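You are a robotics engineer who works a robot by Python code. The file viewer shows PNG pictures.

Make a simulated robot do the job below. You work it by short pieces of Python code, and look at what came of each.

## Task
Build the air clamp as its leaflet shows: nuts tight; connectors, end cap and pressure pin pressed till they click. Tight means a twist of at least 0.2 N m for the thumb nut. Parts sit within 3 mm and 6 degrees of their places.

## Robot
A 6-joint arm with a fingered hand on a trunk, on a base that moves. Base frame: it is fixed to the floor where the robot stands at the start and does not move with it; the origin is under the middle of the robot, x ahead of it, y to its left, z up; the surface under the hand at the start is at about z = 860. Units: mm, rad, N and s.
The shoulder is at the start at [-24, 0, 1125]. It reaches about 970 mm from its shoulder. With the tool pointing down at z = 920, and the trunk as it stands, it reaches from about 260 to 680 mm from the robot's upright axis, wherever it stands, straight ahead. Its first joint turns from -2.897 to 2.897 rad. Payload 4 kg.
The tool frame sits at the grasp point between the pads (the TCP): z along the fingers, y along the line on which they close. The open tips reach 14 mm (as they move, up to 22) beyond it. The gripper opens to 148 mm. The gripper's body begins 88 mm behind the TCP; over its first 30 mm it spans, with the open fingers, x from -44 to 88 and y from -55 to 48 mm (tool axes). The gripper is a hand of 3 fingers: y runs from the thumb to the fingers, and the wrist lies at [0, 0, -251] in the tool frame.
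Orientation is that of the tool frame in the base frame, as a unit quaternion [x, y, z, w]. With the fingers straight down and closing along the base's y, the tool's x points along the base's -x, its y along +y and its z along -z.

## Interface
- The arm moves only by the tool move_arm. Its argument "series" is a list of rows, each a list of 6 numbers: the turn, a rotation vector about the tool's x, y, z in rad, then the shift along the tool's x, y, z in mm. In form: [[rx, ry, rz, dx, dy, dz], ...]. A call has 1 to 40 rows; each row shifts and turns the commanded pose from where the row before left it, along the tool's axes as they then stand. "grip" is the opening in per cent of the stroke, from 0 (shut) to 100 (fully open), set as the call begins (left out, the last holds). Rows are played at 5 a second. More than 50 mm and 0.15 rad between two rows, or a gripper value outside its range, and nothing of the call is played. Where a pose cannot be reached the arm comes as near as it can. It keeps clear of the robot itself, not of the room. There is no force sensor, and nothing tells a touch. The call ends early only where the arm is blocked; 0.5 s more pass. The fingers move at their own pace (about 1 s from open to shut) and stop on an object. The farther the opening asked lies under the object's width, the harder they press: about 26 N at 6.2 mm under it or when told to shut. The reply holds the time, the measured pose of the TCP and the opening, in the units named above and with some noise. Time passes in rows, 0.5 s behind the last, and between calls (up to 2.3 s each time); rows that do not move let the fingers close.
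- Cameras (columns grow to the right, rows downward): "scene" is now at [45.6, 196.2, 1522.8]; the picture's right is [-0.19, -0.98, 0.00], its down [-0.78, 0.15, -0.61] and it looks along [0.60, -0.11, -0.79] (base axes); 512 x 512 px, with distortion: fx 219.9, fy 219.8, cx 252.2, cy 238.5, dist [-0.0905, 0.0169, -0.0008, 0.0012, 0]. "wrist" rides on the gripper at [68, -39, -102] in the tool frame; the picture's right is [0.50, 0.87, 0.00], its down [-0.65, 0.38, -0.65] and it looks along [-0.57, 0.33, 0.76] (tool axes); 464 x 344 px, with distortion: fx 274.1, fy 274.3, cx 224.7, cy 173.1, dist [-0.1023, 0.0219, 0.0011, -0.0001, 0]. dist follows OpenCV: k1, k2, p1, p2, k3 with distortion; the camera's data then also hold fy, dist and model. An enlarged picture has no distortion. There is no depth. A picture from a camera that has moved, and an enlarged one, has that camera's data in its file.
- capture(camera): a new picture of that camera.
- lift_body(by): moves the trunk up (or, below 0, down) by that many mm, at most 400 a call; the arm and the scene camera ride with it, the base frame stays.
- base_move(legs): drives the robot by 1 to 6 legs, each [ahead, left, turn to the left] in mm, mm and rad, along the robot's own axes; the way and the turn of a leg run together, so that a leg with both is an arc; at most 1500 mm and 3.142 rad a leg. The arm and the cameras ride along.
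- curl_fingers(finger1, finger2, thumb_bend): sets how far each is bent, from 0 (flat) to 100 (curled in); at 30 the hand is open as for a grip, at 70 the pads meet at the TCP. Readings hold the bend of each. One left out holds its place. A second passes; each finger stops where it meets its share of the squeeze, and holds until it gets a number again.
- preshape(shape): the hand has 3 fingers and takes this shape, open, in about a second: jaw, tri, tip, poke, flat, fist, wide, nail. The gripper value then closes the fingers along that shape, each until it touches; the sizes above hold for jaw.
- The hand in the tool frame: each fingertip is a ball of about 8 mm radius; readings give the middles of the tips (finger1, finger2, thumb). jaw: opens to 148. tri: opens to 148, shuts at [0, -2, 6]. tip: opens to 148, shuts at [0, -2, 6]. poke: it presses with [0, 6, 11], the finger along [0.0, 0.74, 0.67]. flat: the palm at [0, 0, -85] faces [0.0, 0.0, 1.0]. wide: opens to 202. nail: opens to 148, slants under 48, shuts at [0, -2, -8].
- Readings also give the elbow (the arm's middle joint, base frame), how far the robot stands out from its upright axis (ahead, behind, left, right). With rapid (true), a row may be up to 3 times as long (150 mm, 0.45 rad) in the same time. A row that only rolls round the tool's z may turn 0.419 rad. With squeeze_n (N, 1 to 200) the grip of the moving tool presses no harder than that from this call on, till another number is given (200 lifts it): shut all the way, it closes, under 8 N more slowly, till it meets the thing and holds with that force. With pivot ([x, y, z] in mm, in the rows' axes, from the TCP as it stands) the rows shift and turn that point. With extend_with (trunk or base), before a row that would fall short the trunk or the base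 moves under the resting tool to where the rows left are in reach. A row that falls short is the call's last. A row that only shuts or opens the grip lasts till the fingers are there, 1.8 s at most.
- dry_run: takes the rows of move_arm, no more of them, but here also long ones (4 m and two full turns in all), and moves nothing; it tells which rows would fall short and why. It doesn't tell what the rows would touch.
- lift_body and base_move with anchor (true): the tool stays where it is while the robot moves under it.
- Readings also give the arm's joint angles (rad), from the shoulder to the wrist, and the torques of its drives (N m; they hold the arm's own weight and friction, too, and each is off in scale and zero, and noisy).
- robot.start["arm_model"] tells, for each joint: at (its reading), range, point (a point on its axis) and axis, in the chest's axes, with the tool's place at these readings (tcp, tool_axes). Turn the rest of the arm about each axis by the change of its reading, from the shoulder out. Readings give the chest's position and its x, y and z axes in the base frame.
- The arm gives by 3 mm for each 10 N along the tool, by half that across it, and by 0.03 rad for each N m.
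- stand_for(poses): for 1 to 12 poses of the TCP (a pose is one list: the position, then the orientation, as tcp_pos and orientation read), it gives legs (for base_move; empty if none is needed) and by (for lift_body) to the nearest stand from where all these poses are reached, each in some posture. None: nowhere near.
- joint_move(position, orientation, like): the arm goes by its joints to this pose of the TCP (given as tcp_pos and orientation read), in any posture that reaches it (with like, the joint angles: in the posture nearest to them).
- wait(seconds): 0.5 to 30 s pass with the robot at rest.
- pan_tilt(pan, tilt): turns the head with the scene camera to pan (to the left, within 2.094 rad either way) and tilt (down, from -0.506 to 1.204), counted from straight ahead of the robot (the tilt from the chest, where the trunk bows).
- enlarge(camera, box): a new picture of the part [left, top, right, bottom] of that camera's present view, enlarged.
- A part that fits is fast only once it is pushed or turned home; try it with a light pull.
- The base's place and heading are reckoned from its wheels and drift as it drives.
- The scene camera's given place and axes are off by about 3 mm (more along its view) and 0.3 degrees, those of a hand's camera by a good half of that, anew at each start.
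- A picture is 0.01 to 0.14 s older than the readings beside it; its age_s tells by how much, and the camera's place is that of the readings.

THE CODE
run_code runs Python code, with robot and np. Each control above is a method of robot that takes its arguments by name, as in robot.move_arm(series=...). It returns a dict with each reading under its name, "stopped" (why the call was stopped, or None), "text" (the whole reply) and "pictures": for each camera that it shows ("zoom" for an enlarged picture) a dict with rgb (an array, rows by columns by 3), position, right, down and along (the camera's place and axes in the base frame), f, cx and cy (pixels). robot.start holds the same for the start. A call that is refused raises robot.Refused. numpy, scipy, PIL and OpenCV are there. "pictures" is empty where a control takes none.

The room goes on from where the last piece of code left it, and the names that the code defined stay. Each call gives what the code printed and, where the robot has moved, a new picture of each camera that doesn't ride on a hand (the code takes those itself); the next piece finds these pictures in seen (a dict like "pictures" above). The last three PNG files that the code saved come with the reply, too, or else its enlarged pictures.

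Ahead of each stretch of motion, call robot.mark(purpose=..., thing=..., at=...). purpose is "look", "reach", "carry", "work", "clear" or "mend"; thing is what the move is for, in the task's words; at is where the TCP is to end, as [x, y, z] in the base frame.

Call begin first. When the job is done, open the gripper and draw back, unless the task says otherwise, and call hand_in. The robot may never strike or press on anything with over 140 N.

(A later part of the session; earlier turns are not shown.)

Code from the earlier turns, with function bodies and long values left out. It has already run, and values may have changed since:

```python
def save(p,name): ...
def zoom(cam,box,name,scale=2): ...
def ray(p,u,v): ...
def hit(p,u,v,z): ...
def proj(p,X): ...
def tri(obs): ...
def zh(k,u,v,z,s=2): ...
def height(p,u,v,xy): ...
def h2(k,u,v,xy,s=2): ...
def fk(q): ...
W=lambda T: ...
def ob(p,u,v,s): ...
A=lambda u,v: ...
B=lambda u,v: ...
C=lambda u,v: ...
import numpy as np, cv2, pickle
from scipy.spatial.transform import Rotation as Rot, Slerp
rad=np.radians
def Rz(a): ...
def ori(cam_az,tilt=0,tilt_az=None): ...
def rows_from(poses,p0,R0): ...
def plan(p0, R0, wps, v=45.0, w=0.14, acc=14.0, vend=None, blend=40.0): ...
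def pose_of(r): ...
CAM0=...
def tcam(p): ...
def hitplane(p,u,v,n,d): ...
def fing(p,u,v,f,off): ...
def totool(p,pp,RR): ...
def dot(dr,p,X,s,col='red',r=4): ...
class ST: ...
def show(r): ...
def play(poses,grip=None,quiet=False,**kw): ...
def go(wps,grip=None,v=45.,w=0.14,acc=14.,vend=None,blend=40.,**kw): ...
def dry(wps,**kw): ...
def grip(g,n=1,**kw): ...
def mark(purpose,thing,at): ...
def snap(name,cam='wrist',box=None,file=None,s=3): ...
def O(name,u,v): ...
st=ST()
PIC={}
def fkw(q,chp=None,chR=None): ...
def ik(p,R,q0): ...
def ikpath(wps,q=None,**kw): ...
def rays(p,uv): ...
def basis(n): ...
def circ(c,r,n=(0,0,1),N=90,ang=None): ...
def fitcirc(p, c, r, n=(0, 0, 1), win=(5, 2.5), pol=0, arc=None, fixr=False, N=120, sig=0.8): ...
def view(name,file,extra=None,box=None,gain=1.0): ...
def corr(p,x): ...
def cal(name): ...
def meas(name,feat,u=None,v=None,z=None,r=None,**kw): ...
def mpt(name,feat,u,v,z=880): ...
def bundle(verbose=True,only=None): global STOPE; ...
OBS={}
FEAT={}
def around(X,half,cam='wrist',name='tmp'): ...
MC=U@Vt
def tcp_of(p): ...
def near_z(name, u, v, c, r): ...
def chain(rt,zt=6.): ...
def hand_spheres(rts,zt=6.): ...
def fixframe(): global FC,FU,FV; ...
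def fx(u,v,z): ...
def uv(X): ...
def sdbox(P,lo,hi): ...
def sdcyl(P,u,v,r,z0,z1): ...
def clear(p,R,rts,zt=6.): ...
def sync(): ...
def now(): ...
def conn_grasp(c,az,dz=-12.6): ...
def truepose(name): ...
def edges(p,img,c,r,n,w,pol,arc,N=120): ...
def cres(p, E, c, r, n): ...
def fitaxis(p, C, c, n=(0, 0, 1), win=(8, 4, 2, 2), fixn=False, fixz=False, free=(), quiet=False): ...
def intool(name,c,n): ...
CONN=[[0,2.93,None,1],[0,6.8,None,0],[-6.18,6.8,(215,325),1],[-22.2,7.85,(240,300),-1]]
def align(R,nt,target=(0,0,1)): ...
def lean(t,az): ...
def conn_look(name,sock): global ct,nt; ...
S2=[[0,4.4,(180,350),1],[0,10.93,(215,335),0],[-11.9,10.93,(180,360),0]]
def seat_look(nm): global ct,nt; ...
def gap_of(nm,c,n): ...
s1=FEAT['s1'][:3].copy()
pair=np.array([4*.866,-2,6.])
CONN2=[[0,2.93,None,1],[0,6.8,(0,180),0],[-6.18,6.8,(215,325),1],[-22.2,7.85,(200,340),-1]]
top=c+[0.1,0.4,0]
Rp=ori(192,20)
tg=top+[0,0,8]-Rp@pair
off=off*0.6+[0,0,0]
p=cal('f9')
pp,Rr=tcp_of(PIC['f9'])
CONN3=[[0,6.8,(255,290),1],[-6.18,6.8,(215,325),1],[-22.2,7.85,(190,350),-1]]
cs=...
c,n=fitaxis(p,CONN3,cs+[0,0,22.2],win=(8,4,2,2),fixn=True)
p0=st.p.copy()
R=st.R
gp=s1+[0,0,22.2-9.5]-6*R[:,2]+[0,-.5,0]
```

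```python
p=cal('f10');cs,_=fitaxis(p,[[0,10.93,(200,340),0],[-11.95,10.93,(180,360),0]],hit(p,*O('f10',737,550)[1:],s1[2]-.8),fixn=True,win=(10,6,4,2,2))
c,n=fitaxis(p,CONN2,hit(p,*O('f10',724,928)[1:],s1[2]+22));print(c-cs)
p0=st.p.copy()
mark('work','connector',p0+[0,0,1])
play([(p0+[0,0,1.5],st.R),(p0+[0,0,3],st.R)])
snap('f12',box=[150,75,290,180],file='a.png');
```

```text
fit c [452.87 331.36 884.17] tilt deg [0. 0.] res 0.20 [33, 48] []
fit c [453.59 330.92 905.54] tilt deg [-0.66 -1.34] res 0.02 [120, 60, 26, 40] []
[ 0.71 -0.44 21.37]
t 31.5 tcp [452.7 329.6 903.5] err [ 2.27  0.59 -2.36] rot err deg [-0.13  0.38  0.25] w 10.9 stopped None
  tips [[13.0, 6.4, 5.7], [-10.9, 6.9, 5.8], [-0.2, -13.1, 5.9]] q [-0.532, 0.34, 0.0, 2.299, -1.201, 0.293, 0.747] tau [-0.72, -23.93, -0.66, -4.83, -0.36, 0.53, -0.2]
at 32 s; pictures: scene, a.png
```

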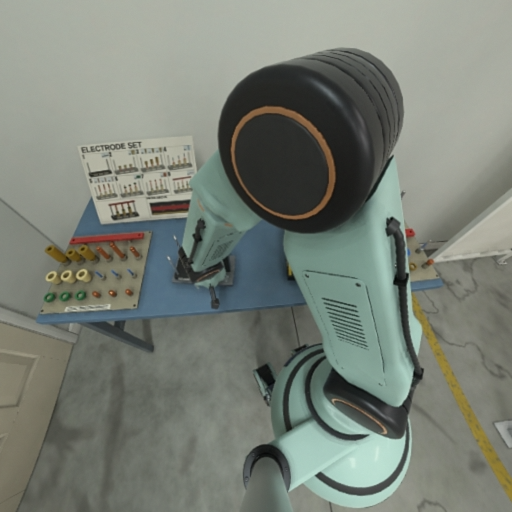

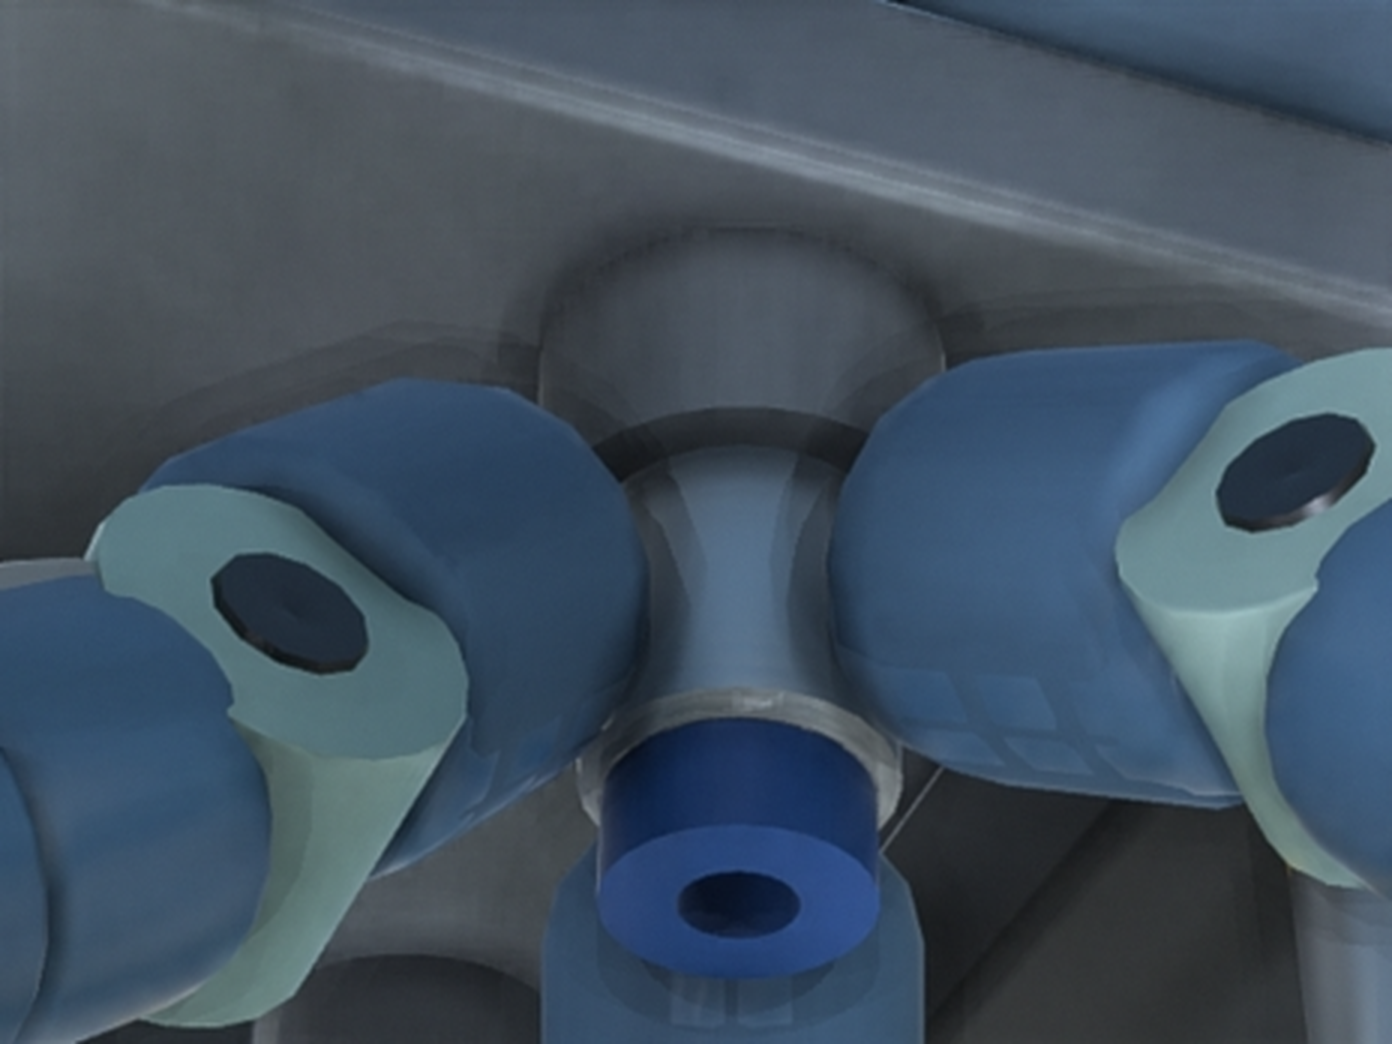

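```python
def fuse(p):
    if p['cam']!='wrist' or p.get('fused') or p['stop']==0:return
    r_=st.log[p['stop']-1][3];pp,R_=tcp_of(p);pr,Rr=pose_of(r_)
    pf,Rf=fkw(r_['joint angles'],np.array(r_['chest position']),np.array(r_['chest axes']).T);pf=pf+[.25,.4,.85]
    P=.4*pp+.4*pr+.2*pf;Rm=Rot.from_matrix([R_,Rr,Rf]).mean([.4,.4,.2]).as_matrix()
    p['position']=P+Rm@CAM0['position'];p['right'],p['down'],p['along']=(Rm@MC).T;p['fused']=True
_snap=snap
def snap(name,cam='wrist',box=None,file=None,s=3):
    p=_snap(name,cam,box,file,s);fuse(p);return p
for p in PIC.values():fuse(p)
STOPE={}
def addobs(name,feat,c,r=None):
    p=cal(name);OBS[(name,feat)]=(*proj(p,c),None if r is None else r/((c-p['position'])@p['along'])*p['f'])
    if feat not in FEAT:FEAT[feat]=np.r_[c,r or 1.]
def addring(name,feat,u,v,C,z,r,**kw):
    p=cal(name);c,n=fitaxis(p,C,hit(p,*O(name,u,v)[1:],z),fixn=True,**kw);addobs(name,feat,c,r)
addring('f2z','s1o',676,673,S2,884,10.93,win=(8,4,2,2))
addring('f7','s1o',699,337,[[0,10.93,(200,340),1],[-11.95,10.93,(180,360),0]],884,10.93,win=(10,6,4,2,2))
addring('f10','s1o',737,550,[[0,10.93,(200,340),0],[-11.95,10.93,(180,360),0]],884,10.93,win=(10,6,4,2,2))
for nm in ('f2z','f7','f10'):OBS[(nm,'s1')]=(*OBS[(nm,'s1o')][:2],None)
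bundle(only=['conn1','conn2','s1','s1o','FR','BL','FL','BR','spig']);print(fixframe(),FC)
def conn_grasp(c,az,t=18,dz=-12.6):
    R=ori(az,t);return np.array(c[:3])+[0,0,dz]-0.4*np.array([np.cos(rad(az)),np.sin(rad(az)),0])-6*R[:,2],R
g,Rg=conn_grasp(FEAT['conn1'],20)
p0=st.p.copy()
wps=[(p0+[-3,0,30],st.R),(p0+[-5,0,170],st.R),([500,250,1090],ori(150,10)),([550,20,1085],ori(70,10)),(g-Rg[:,2]*110,ori(25,18)),(g-Rg[:,2]*30+[0,0,8],Rg)]
pl=plan(st.p,st.R,wps)
print(min([clear(p,R,24)[0] for p,R in pl],key=lambda k:k[1][0]),g)
dry(wps+[(g,Rg)])
```

```text
fit c [453.16 329.99 883.62] tilt deg [0. 0.] res 0.24 [55, 29, 50] []
fit c [454.02 330.28 882.85] tilt deg [0. 0.] res 0.24 [22, 51] []
fit c [453.03 330.67 884.3 ] tilt deg [0. 0.] res 0.19 [33, 48] []
wrist [ 0.73 -1.24  0.15  2.21  1.1   3.46] sd [0.74 1.35 1.09 1.84 2.16 1.89]
scene [ 0.19 -5.04 -0.62  3.81 -0.99 -5.17] cost 19.5 150
  conn2 [ 498.84 -144.22  898.06    2.93] sd [0.85 0.85 1.65]
  conn1 [497.51 -92.34 897.89   2.84] sd [0.78 0.79 1.7 ]
  s1 [452.47 330.11 884.49   4.4 ] sd [0.84 0.76 1.66]
  FL [ 468.42  436.35 1001.44    1.  ] sd [1.12 1.07 1.81]
  FR [ 459.68  365.17 1002.09    1.  ] sd [0.94 0.84 1.61]
  BL [ 539.35  427.68 1002.      1.  ] sd [1.11 1.06 1.64]
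  BR [ 531.1   356.59 1001.74    1.  ] sd [1.03 1.05 1.97]
  spig [499.87 397.14 913.77   1.  ] sd [1.14 1.07 2.12]
  s1o [452.49 330.12 884.46  10.9 ] sd [0.83 0.76 1.65]
   big zwfix FR [0.47 0.16] 0.0
-6.860008786340054 [ 499.64  396.45 1001.82]
('post', (10.4, 'p')) [498.88 -91.85 890.99]
30 every row is in reach
fingertips at the last pose, as now bent (base frame): [[509.0, -102.0, 882.0], [486.0, -97.0, 889.0], [500.0, -80.0, 883.0]]
at 32 s; pictures: scene
```

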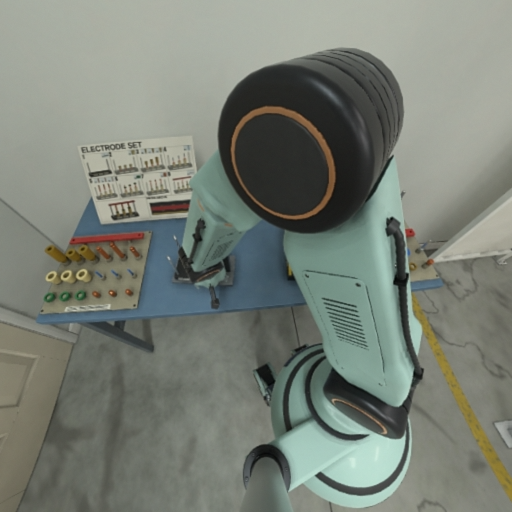

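```python
mark('clear','connector',wps[1][0])
play([(st.p-[0,0,2],st.R)],grip=22,quiet=True)
mark('reach','second connector',g)
go(wps,w=0.148,vend=6)
snap('c1',file='a.png');snap('c1a',box=around(FEAT['conn1'][:3]-[0,0,12],55),file='b.png')
snap('c1s',cam='scene',box=[158,218,243,303],file='c.png',s=2.5);
```

```text
t 38.7 tcp [508.1 -88.5 927. ] err [ 0.51  0.18 -0.53] rot err deg [0.02 0.02 0.01] w 33.6 stopped None
  tips [[21.8, 11.9, 6.7], [-20.7, 11.9, 6.0], [-0.3, -23.9, 6.1]] q [0.562, 0.435, 0.0, 1.979, -0.127, 0.885, 1.613] tau [0.55, -22.86, -0.86, -3.82, -0.26, 0.36, -0.16]
at 39 s; pictures: scene, a.png, b.png, c.png
```

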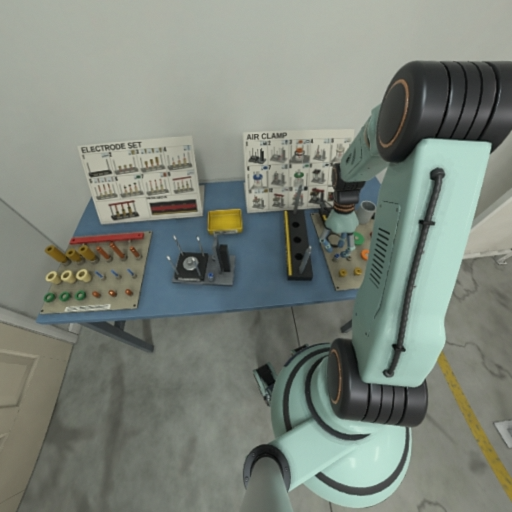

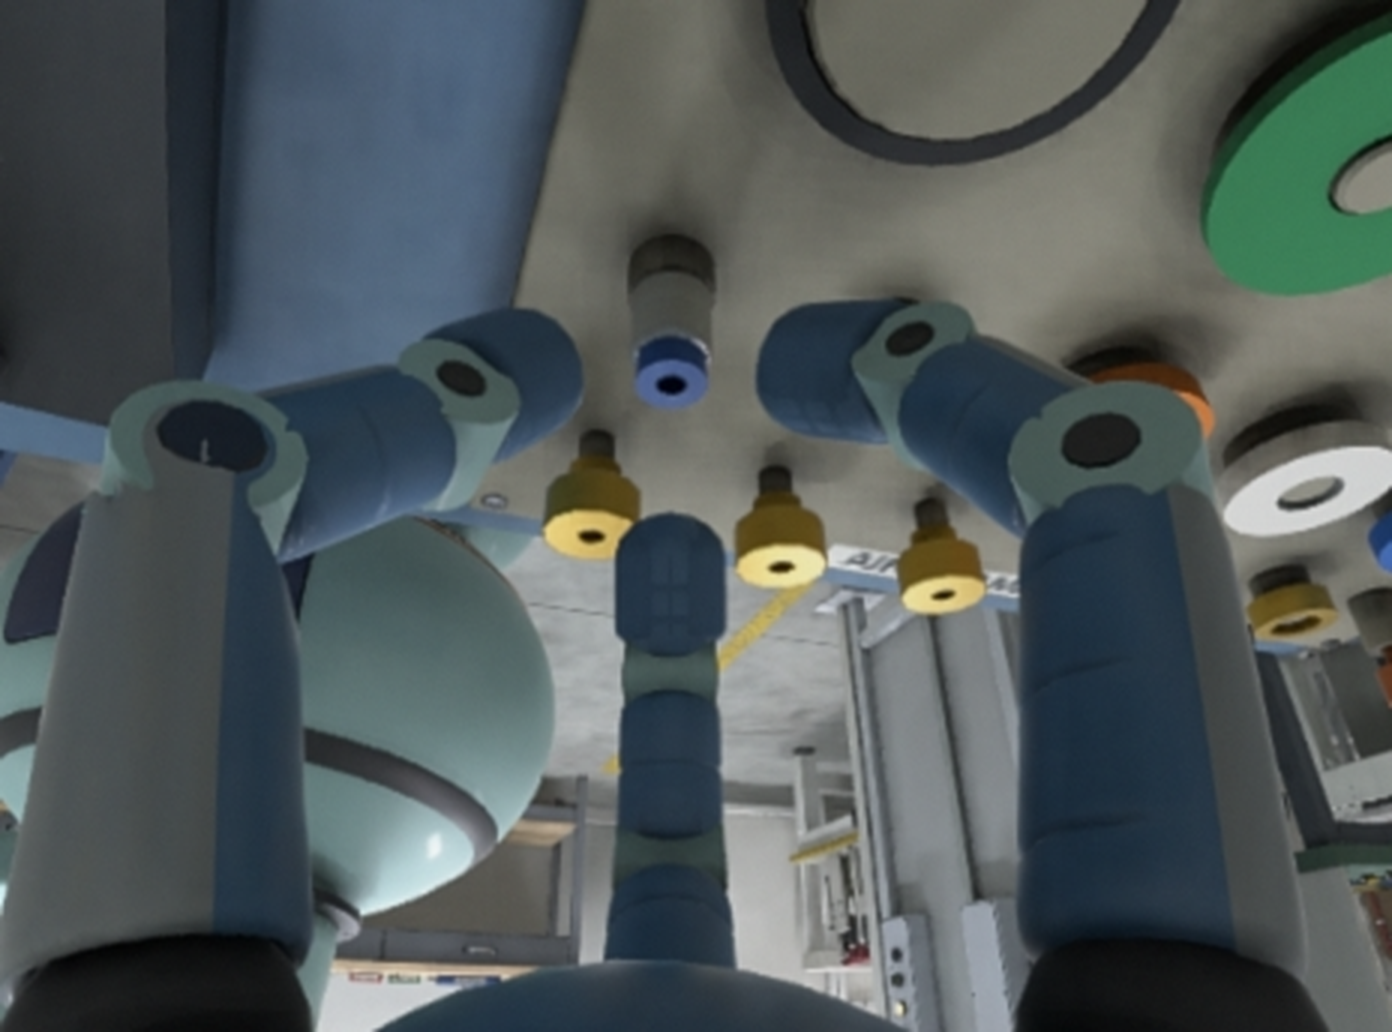

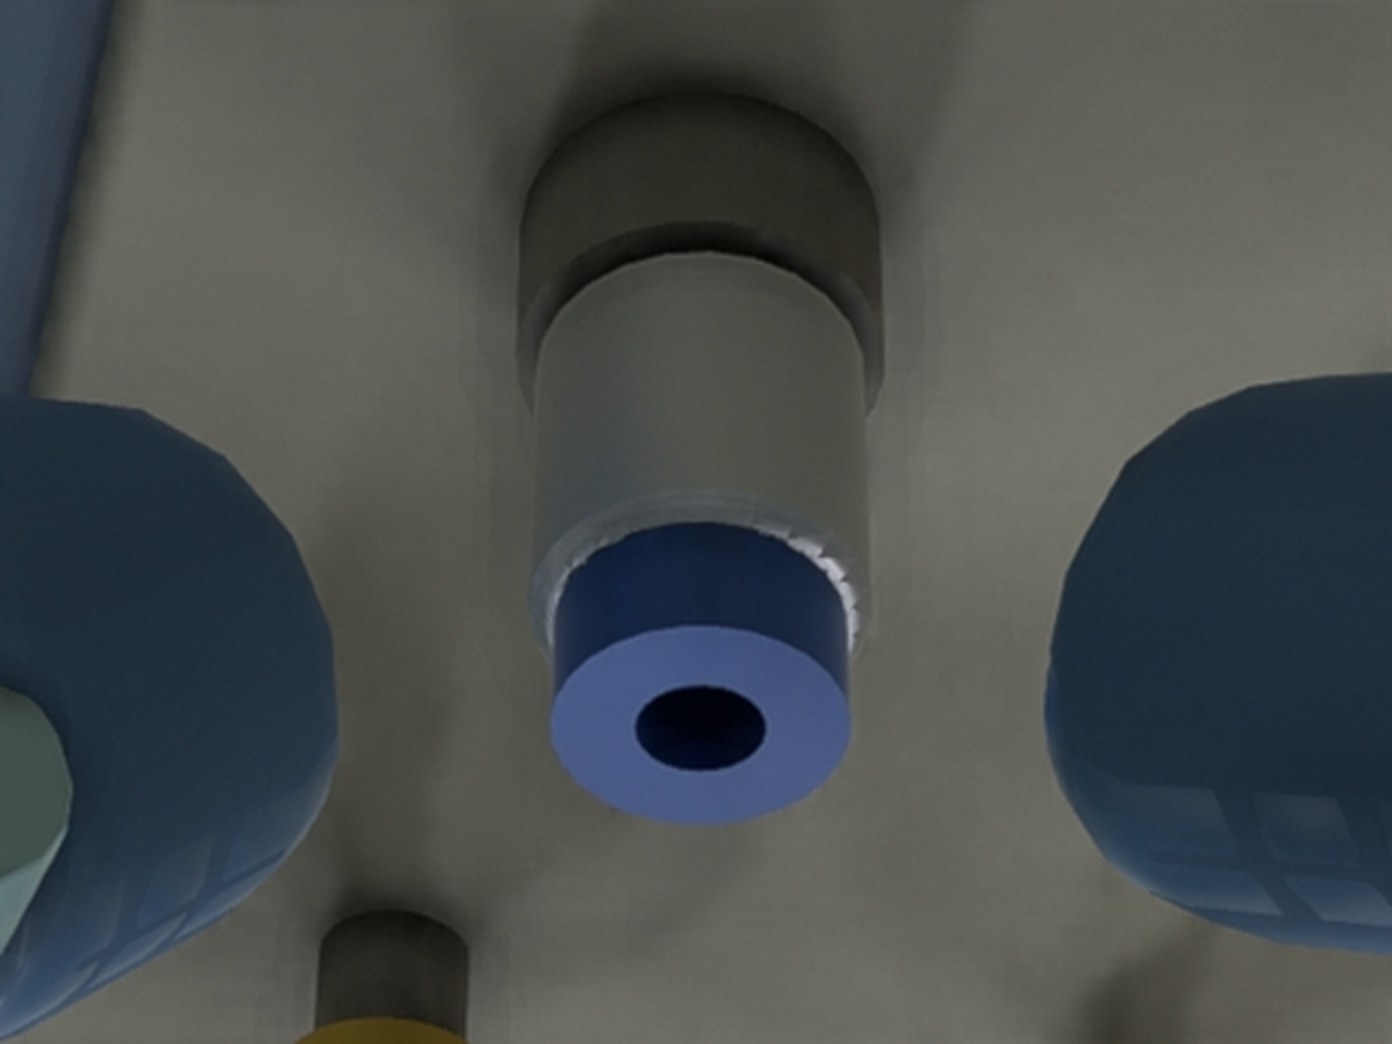

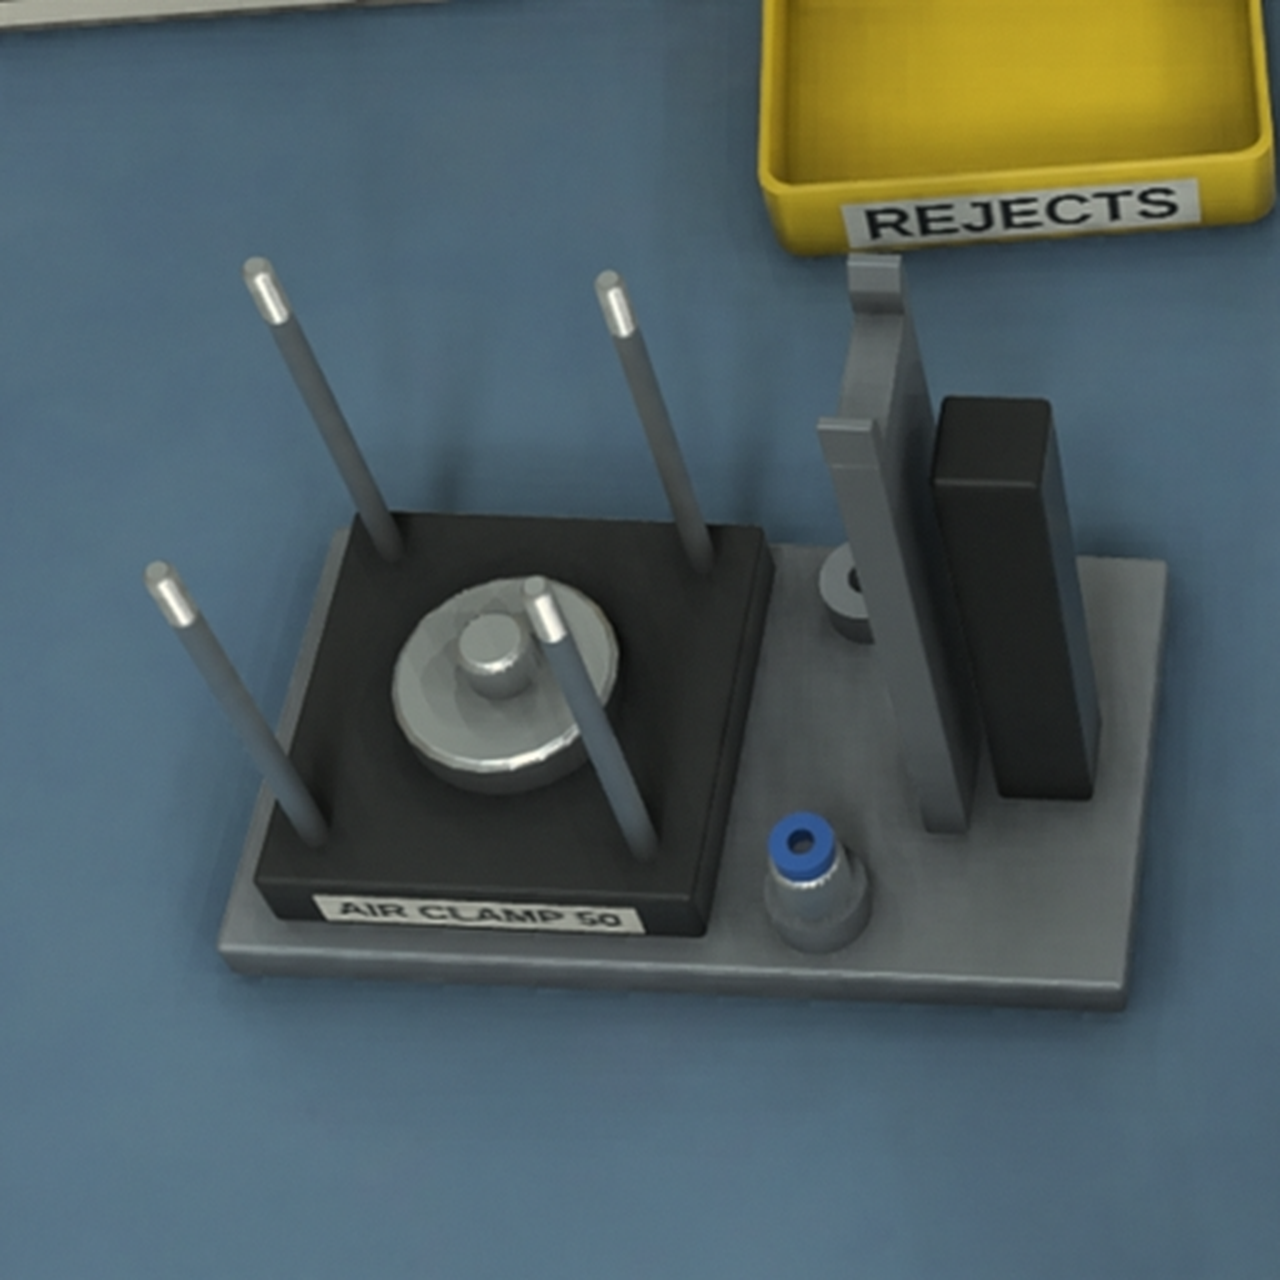

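```python
meas('c1a','conn1',701,728,pol=1)
snap('c1b',box=[175,135,335,255])
for f in ('nut1','nut2','nut3'):meas('c1b',f,pol=1,win=(5,3,2))
meas('c1s','ctop1',801,841,906.6,2.9,pol=1,win=(2,1.5));addring('f10','ctop1',724,928,CONN2,906.6,2.93)
bundle(only=['conn1','s1','nut1','nut2','nut3','ctop1']);print(fixframe(),FC)
p=cal('c1a');c,n=fitaxis(p,CONN,FEAT['conn1'][:3],fixn=True)
pp,R=truepose('c1a');print(pp-st.p)
g,Rg=conn_grasp(FEAT['conn1'],20)
g=g-0.5*(pp-st.p)
mark('reach','second connector',g)
go([(g+[2,1,16],Rg),(g,Rg)],v=12,acc=6,vend=2.5)
snap('c2',box=[150,85,290,190]);p=cal('c2');c,n=fitaxis(p,CONN,FEAT['conn1'][:3],fixn=True,win=(14,8,4,2,2));ct,nt=intool('c2',c,n);print('centre in tool',ct-12.6*nt);view('c2','a.png')
```

```text
c1a conn1 [497.51 -92.48 897.89] r 2.92 res 0.01 n 120
c1b nut1 [434.71 -93.93 895.95] r 3.35 res 0.02 n 120
c1b nut2 [ 435.97 -145.76  895.94] r 3.40 res 0.02 n 120
c1b nut3 [ 436.29 -197.68  896.02] r 3.35 res 0.25 n 120
c1s ctop1 [451.72 329.78 906.6 ] r 2.87 res 0.07 n 120
fit c [453.6  329.82 905.61] tilt deg [0. 0.] res 0.26 [120, 60, 25, 39] []
wrist [ 0.63 -1.31  0.23  1.9   1.18  3.7 ] sd [0.41 1.34 0.94 1.61 1.78 1.49]
scene [ 0.16 -4.93 -0.59  3.98 -0.75 -5.04] cost 20.4 165
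  conn1 [497.46 -92.4  897.91   2.91] sd [0.43 0.42 1.57]
  nut2 [ 435.69 -145.83  895.85    3.37] sd [0.45 0.49 1.57]
  nut3 [ 435.89 -197.89  895.88    3.38] sd [0.51 0.57 1.58]
  s1 [452.55 330.07 884.43   4.4 ] sd [0.66 0.48 1.62]
  nut1 [434.48 -93.93 895.88   3.46] sd [0.4  0.44 1.58]
  ctop1 [451.69 329.36 906.74   2.88] sd [2.61 0.71 2.21]
   big zwfix FR [0.46 0.16] 0.0
-6.867030996342673 [ 499.72  396.39 1001.76]
fit c [496.99 -92.57 897.48] tilt deg [0. 0.] res 0.00 [120, 120, 30, 16] []
[ 0.19  0.4  -0.56]
t 40.1 tcp [499.1 -91.6 891.3] err [0.37 0.5  0.01] rot err deg [-0.1   0.03  0.02] w 33.6 stopped None
  tips [[21.8, 11.9, 6.7], [-20.7, 11.9, 6.0], [-0.3, -23.9, 6.1]] q [0.565, 0.496, 0.0, 2.012, -0.14, 0.789, 1.627] tau [0.6, -22.82, -0.48, -3.62, -0.23, 0.39, -0.08]
fit c [497.42 -91.99 897.48] tilt deg [0. 0.] res 0.00 [120, 120, 26, 14] []
centre in tool [0.11 0.71 7.19]
at 40 s; pictures: scene, a.png
```

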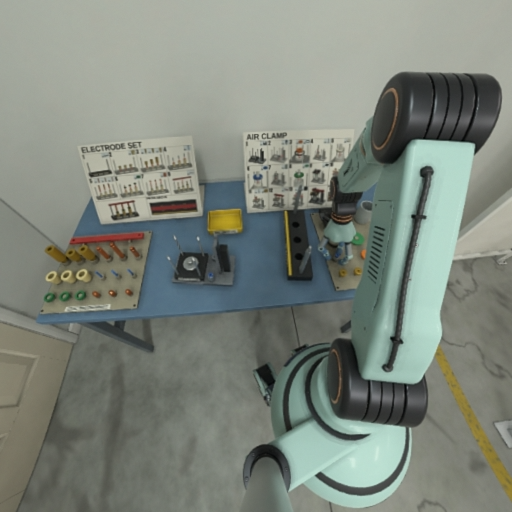

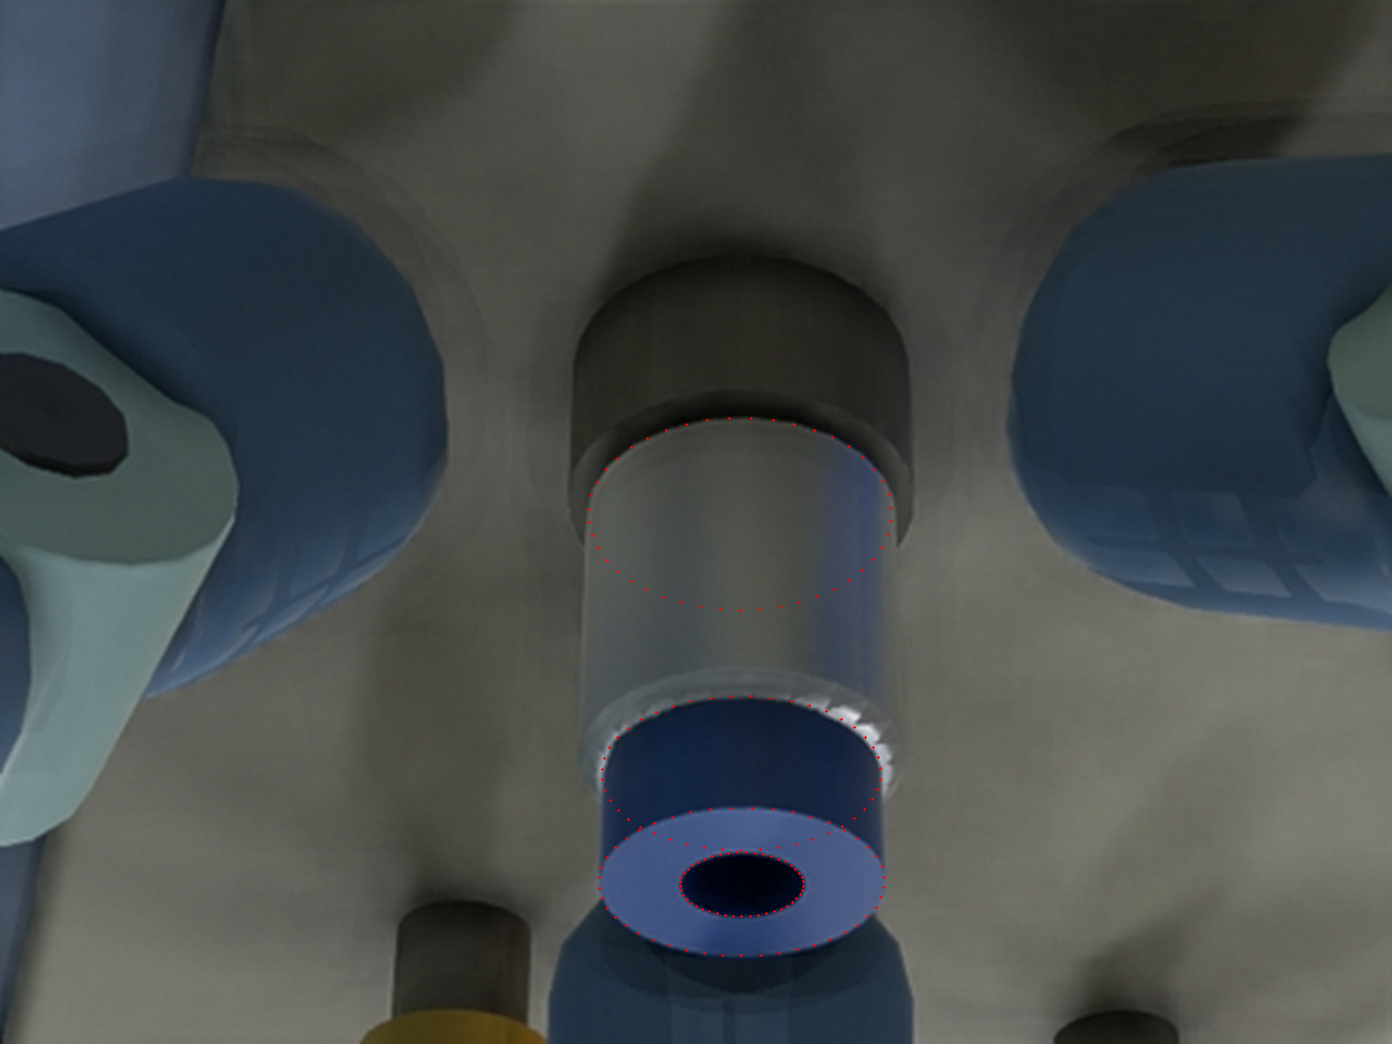

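```python
lat=np.array([.5,.866,0]);d=st.R@(lat*0.6)+[0,0,-1.6]
mark('reach','second connector',st.p+d)
play([(st.p+d,st.R)],grip=0,squeeze_n=8)
snap('c3',box=[150,85,290,190]);p=cal('c3');pp,R=tcp_of(PIC['c3']);c,n=fitaxis(p,CONN,pp+R@ct+[0,0,1.5],win=(14,8,4,2,2));ct,nt=intool('c3',c,n);print(ct,nt);view('c3','a.png')
```

```text
t 40.8 tcp [499.7 -92.4 890.1] err [0.76 0.26 0.41] rot err deg [-0.11 -0.08  0.03] w 21.2 stopped None
  tips [[16.7, 9.8, 6.2], [-16.0, 9.3, 6.0], [0.0, -18.1, 5.8]] q [0.569, 0.501, 0.0, 2.012, -0.141, 0.784, 1.623] tau [0.69, -23.04, -0.27, -3.67, -0.21, 0.42, -0.1]
fit c [498.6  -91.96 897.75] tilt deg [ 2.15 -0.14] res 0.00 [120, 118, 26, 14] []
[-2.61  1.28 -7.01] [-0.23  0.15 -0.96]
at 41 s; pictures: scene, a.png
```

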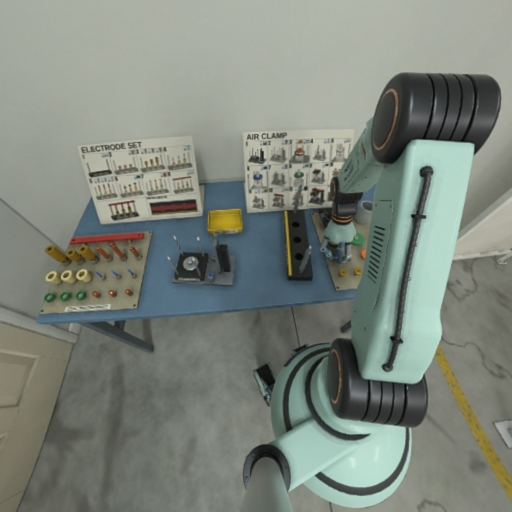

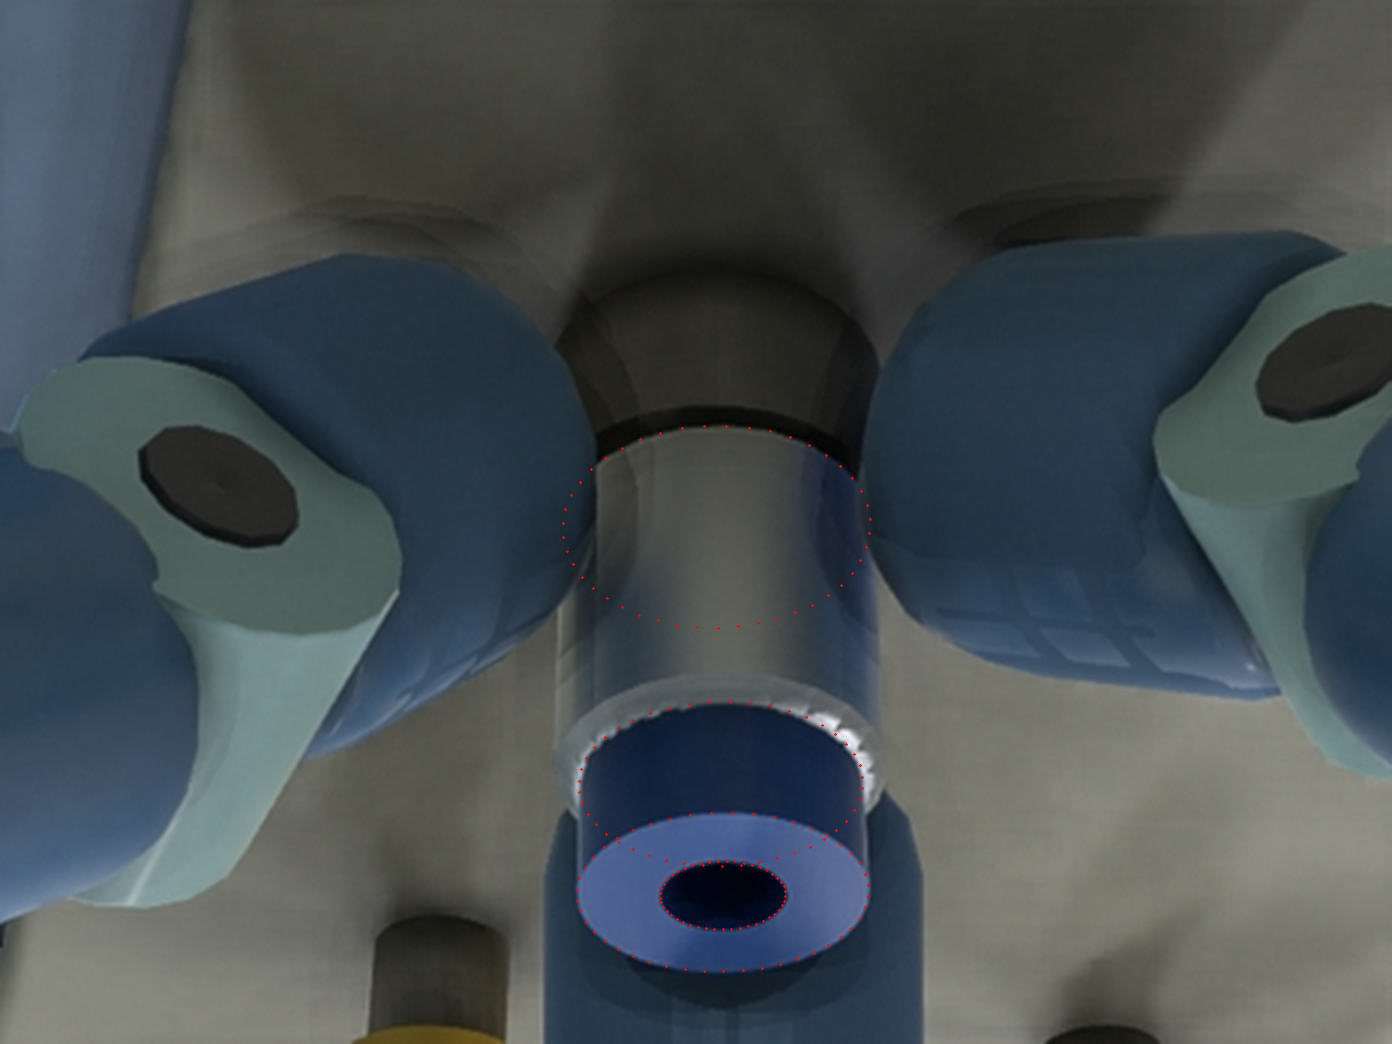

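```python
grip(0,1,squeeze_n=8)
snap('c4',box=[150,85,290,190]);p=cal('c4');pp,R=tcp_of(PIC['c4']);c,n=fitaxis(p,CONN,pp+R@ct,R@nt,win=(14,8,4,2,2));ct,nt=intool('c4',c,n);print(ct,nt,np.degrees(np.arccos(-nt[2])));view('c4','a.png')
```

```text
t 41.6 tcp [499.7 -92.4 890.1] err [0.76 0.26 0.41] rot err deg [-0.11 -0.08  0.03] w 14.8 stopped None
  tips [[11.2, 6.6, 4.8], [-10.8, 6.8, 5.1], [-0.6, -14.3, 5.2]] q [0.569, 0.501, 0.0, 2.012, -0.141, 0.784, 1.625] tau [0.66, -22.44, -0.47, -3.64, -0.22, 0.42, -0.11]
fit c [501.17 -90.79 898.44] tilt deg [7.88 2.17] res 0.01 [120, 118, 29, 16] []
[-0.58 -0.14 -8.53] [-0.14  0.1  -0.99] 9.789242866126646
at 42 s; pictures: scene, a.png
```

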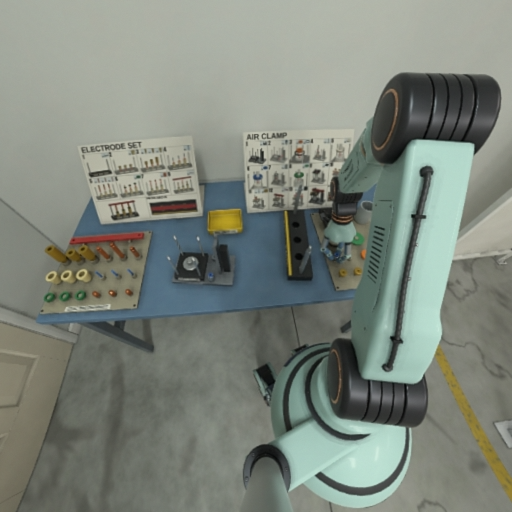

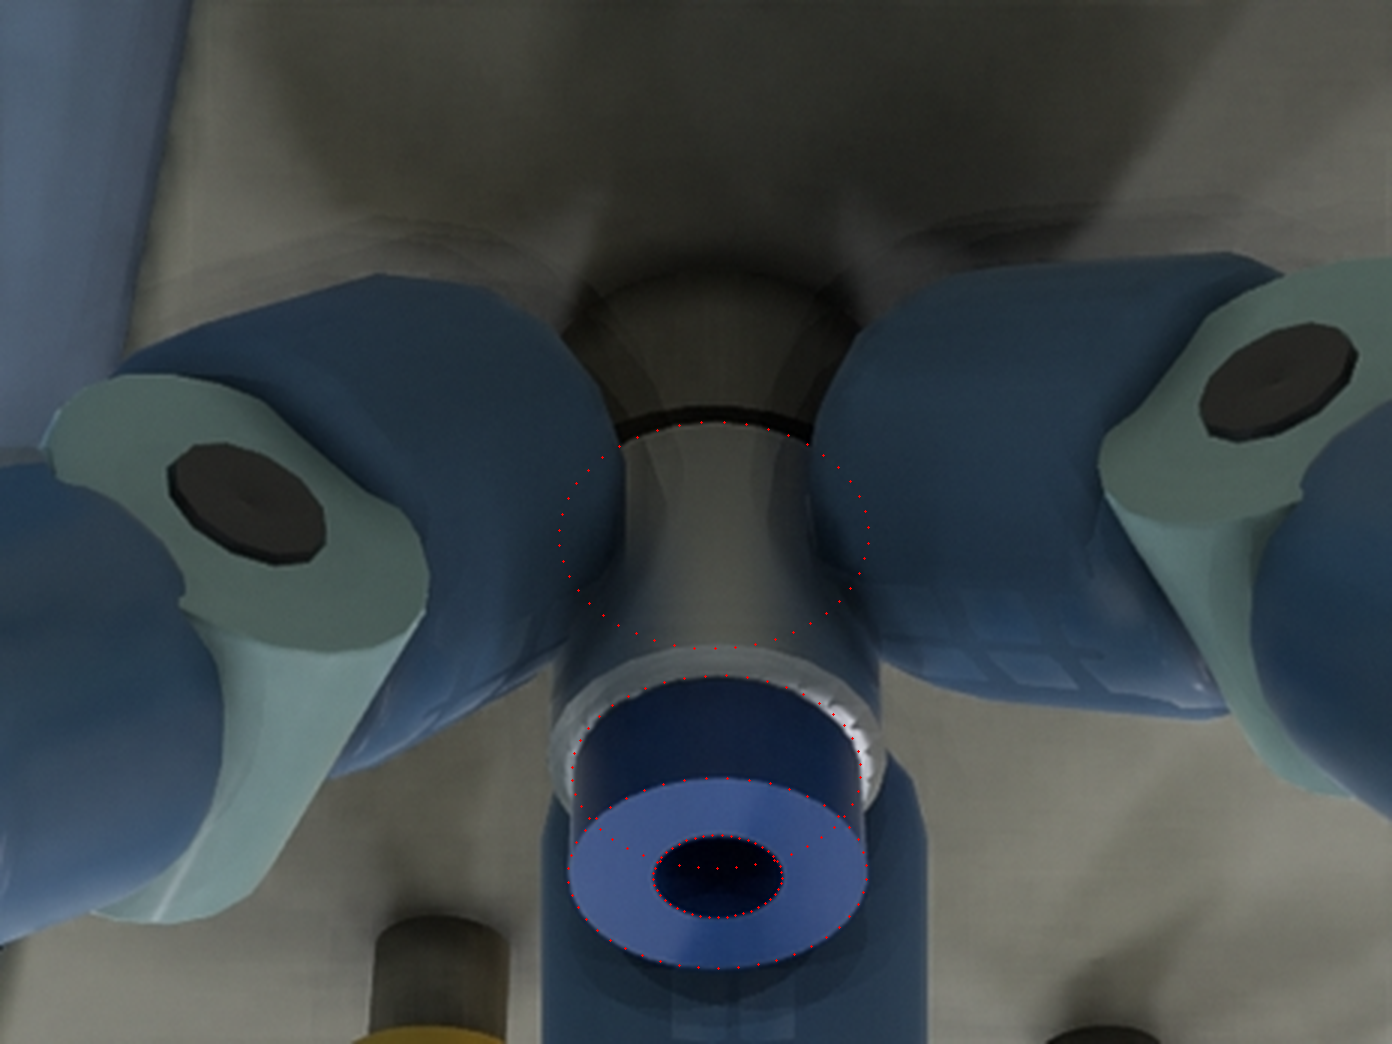

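```python
p0=st.p.copy();e=-np.array([np.cos(rad(16)),np.sin(rad(16)),0])
mark('carry','second connector',p0+[0,0,25])
play([(p0+e*a+[0,0,z],st.R) for a,z in ((1.5,0),(2.6,.3),(2.9,1.5),(2.9,5),(2.9,12),(2.9,20),(2.9,25))])
snap('c5',box=[150,85,290,190]);p=cal('c5');pp,R=tcp_of(PIC['c5']);c,n=fitaxis(p,CONN,pp+R@ct,R@nt,win=(14,8,4,2,2));ct,nt=intool('c5',c,n);print(ct,nt,np.degrees(np.arccos(-nt[2])));view('c5','a.png')
meas('zwfix2','s2',296,857,884.4,4.4,pol=1,win=(3,2))
s2=np.r_[hit(cal('zwfix2'),*OBS[('zwfix2','s2')][:2],FEAT['s1'][2])];FEAT['s2']=np.r_[s2,4.4];print(s2,uv(s2),uv(FEAT['s1']))
```

```text
t 43.4 tcp [497.2 -93.8 914.9] err [ 1.05 -0.34  0.21] rot err deg [-0.11 -0.08  0.03] w 13.8 stopped None
  tips [[12.1, 7.1, 5.4], [-10.3, 6.4, 5.5], [-0.6, -14.3, 5.2]] q [0.576, 0.44, 0.0, 2.021, -0.134, 0.834, 1.609] tau [0.75, -21.34, -0.64, -3.91, -0.19, 0.49, -0.14]
fit c [498.26 -91.57 922.49] tilt deg [7.65 2.17] res 0.00 [120, 117, 29, 14] []
[-0.53  0.04 -8.04] [-0.14  0.1  -0.98] 9.952901037923185
zwfix2 s2 [529.92 320.81 884.4 ] r 4.39 res 0.01 n 120
[529.92 320.8  884.43] [ 71.43  39.01 884.43] [ 71.48 -38.9  884.43]
at 43 s; pictures: scene, a.png
```

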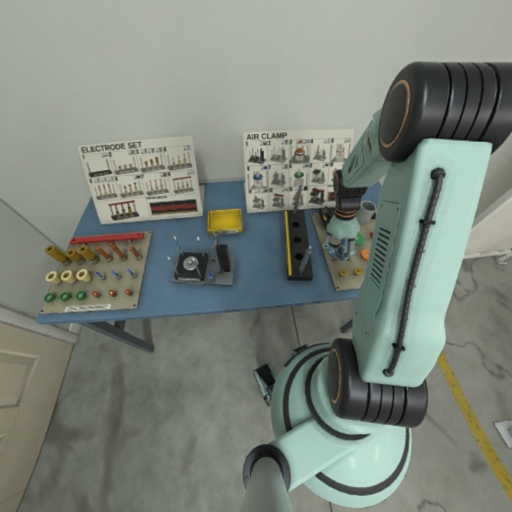

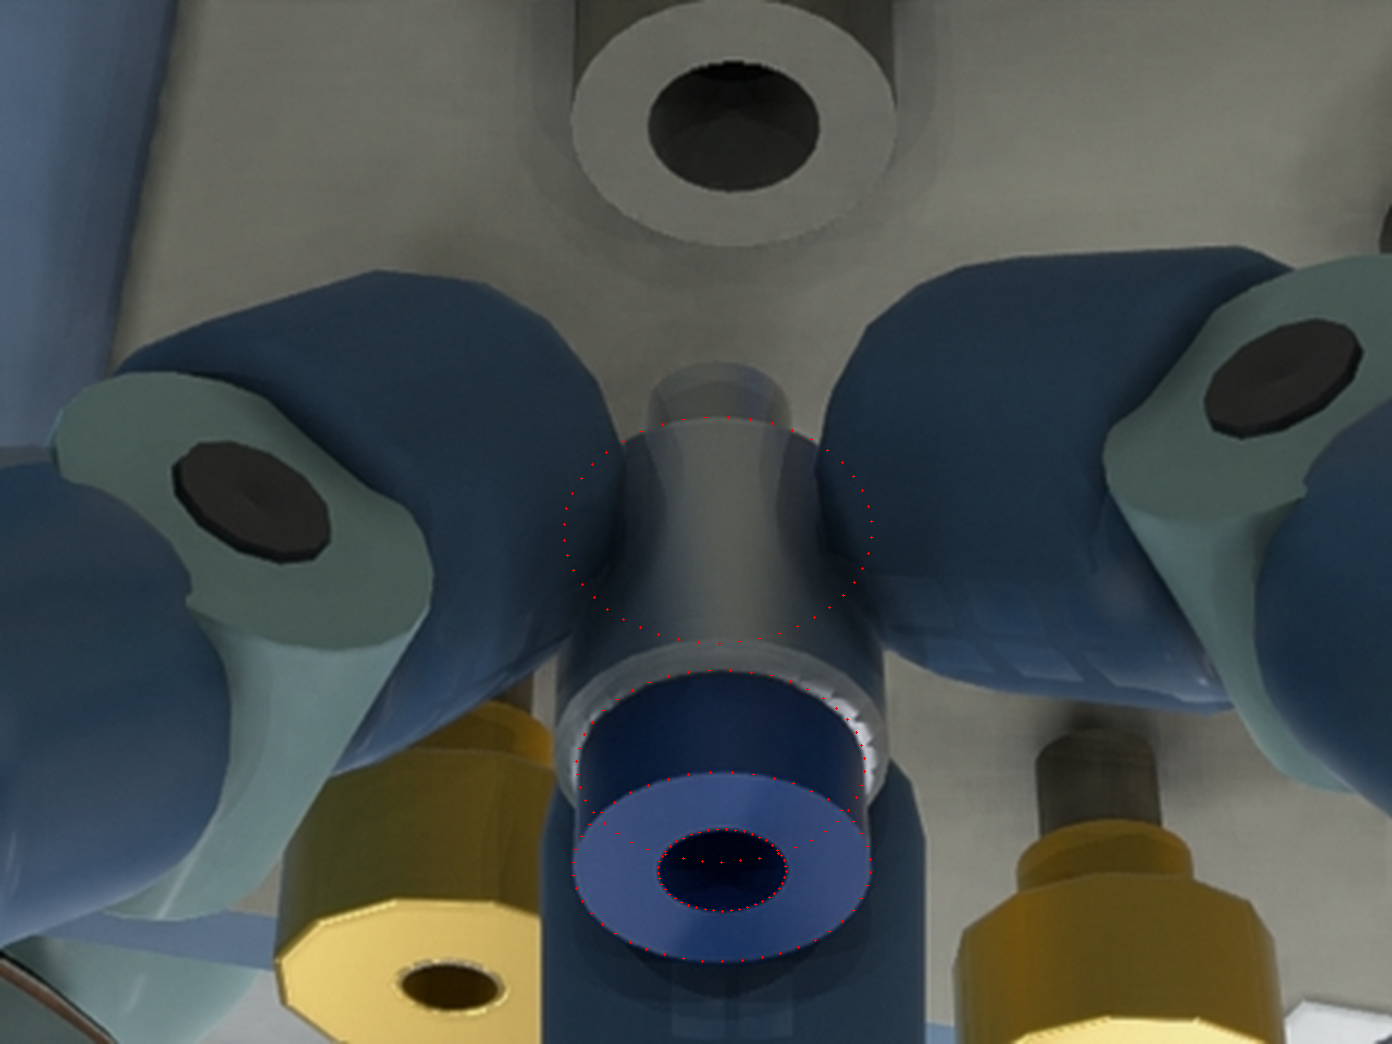

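```python
Ri=align(ori(-30,10),nt,lean(6.8,-30));nn=Ri@nt
tipt=ct-32*nt
pre=s2+[0,0,22]-Ri@tipt
print(pre,np.degrees(np.arccos(-Ri[2,2])),[clear(pre+[0,0,h],Ri,14,5) for h in (-28,0,40,80,120)])
wps=[(st.p+[25,5,110],ori(15,15)),([555,50,1085],ori(0,12)),([560,270,1090],ori(-25,15)),(pre+[6,-2,150],Ri),(pre,Ri)]
pl=plan(st.p,st.R,wps)
print(min([clear(p,R,14,5)[0] for p,R in pl],key=lambda k:k[1][0]))
dry(wps+[(pre-[0,0,30],Ri)])
```

```text
[531.43 319.56 930.36] 16.743200072246104 [[('post', (3.3, 'p')), ('block', (7.7, 'f')), ('BR', (9.0, 'p'))], [('post', (3.3, 'p')), ('BR', (17.6, 'f')), ('anvil', (26.0, 'f'))], [('post', (13.1, 'f')), ('BR', (19.8, 'f')), ('anvil', (26.0, 'f'))], [('post', (13.1, 'f')), ('BR', (20.0, 'f')), ('anvil', (27.8, 'f'))], [('post', (15.2, 'f')), ('BR', (42.2, 'f')), ('anvil', (48.4, 'f'))]]
('post', (3.3, 'p'))
19 every row is in reach
fingertips at the last pose, as now bent (base frame): [[530.0, 307.0, 891.0], [520.0, 326.0, 897.0], [544.0, 328.0, 892.0]]
at 43 s; pictures: scene
```

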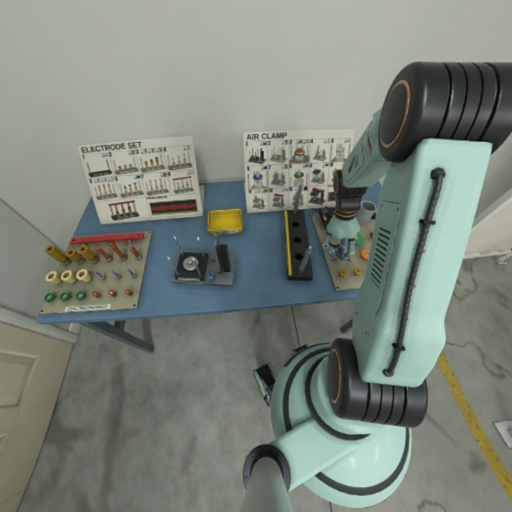

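```python
Ri=align(ori(-24,10),nt,lean(7,-24));pre=s2+[0,0,20]-Ri@tipt
print([clear(pre+[0,0,h],Ri,14,5) for h in (-26,0,60)])
wps=[(st.p+[25,5,110],ori(15,15)),([555,50,1085],ori(0,12)),([560,270,1090],ori(-20,15)),(pre+[6,-1,150],Ri),(pre+[1.5,0,45],Ri),(pre,Ri)]
mark('carry','second connector',pre-[0,0,26])
go(wps,vend=7)
p,c,n=conn_look('c6','s2')
snap('c6z',box=around(s2-[0,0,3],42));view('c6z','a.png',extra=[(circ(s2,4.4),'yellow'),(circ(s2,10.9),'yellow')],gain=1.5)
snap('c6f',file='b.png');
```

```text
[[('post', (5.7, 'p')), ('block', (6.1, 'f')), ('BR', (7.1, 'p'))], [('post', (5.7, 'p')), ('BR', (18.1, 'f')), ('block', (25.0, 'f'))], [('post', (14.9, 'f')), ('BR', (18.1, 'f')), ('anvil', (29.4, 'f'))]]
t 47.7 tcp [533.9 320.  925.2] err [ 2.27  0.31 -3.16] rot err deg [0.1  0.24 0.12] w 13.4 stopped None
  tips [[11.5, 5.9, 5.9], [-11.5, 6.4, 5.6], [-0.2, -14.9, 5.6]] q [-0.166, 0.564, 0.0, 1.681, 0.253, 0.974, 2.854] tau [-0.29, -27.46, -0.48, -4.38, 0.17, 0.28, -0.11]
fit c [535.67 319.98 933.26] tilt deg [ 7.45 -2.34] res 0.02 [120, 92, 29, 15, 1] []
in tool [-0.43 -0.51 -7.96] [-0.14  0.08 -0.99] pose err [ 1.69  0.51 -2.73]
at 48 s; pictures: scene, a.png, b.png
```

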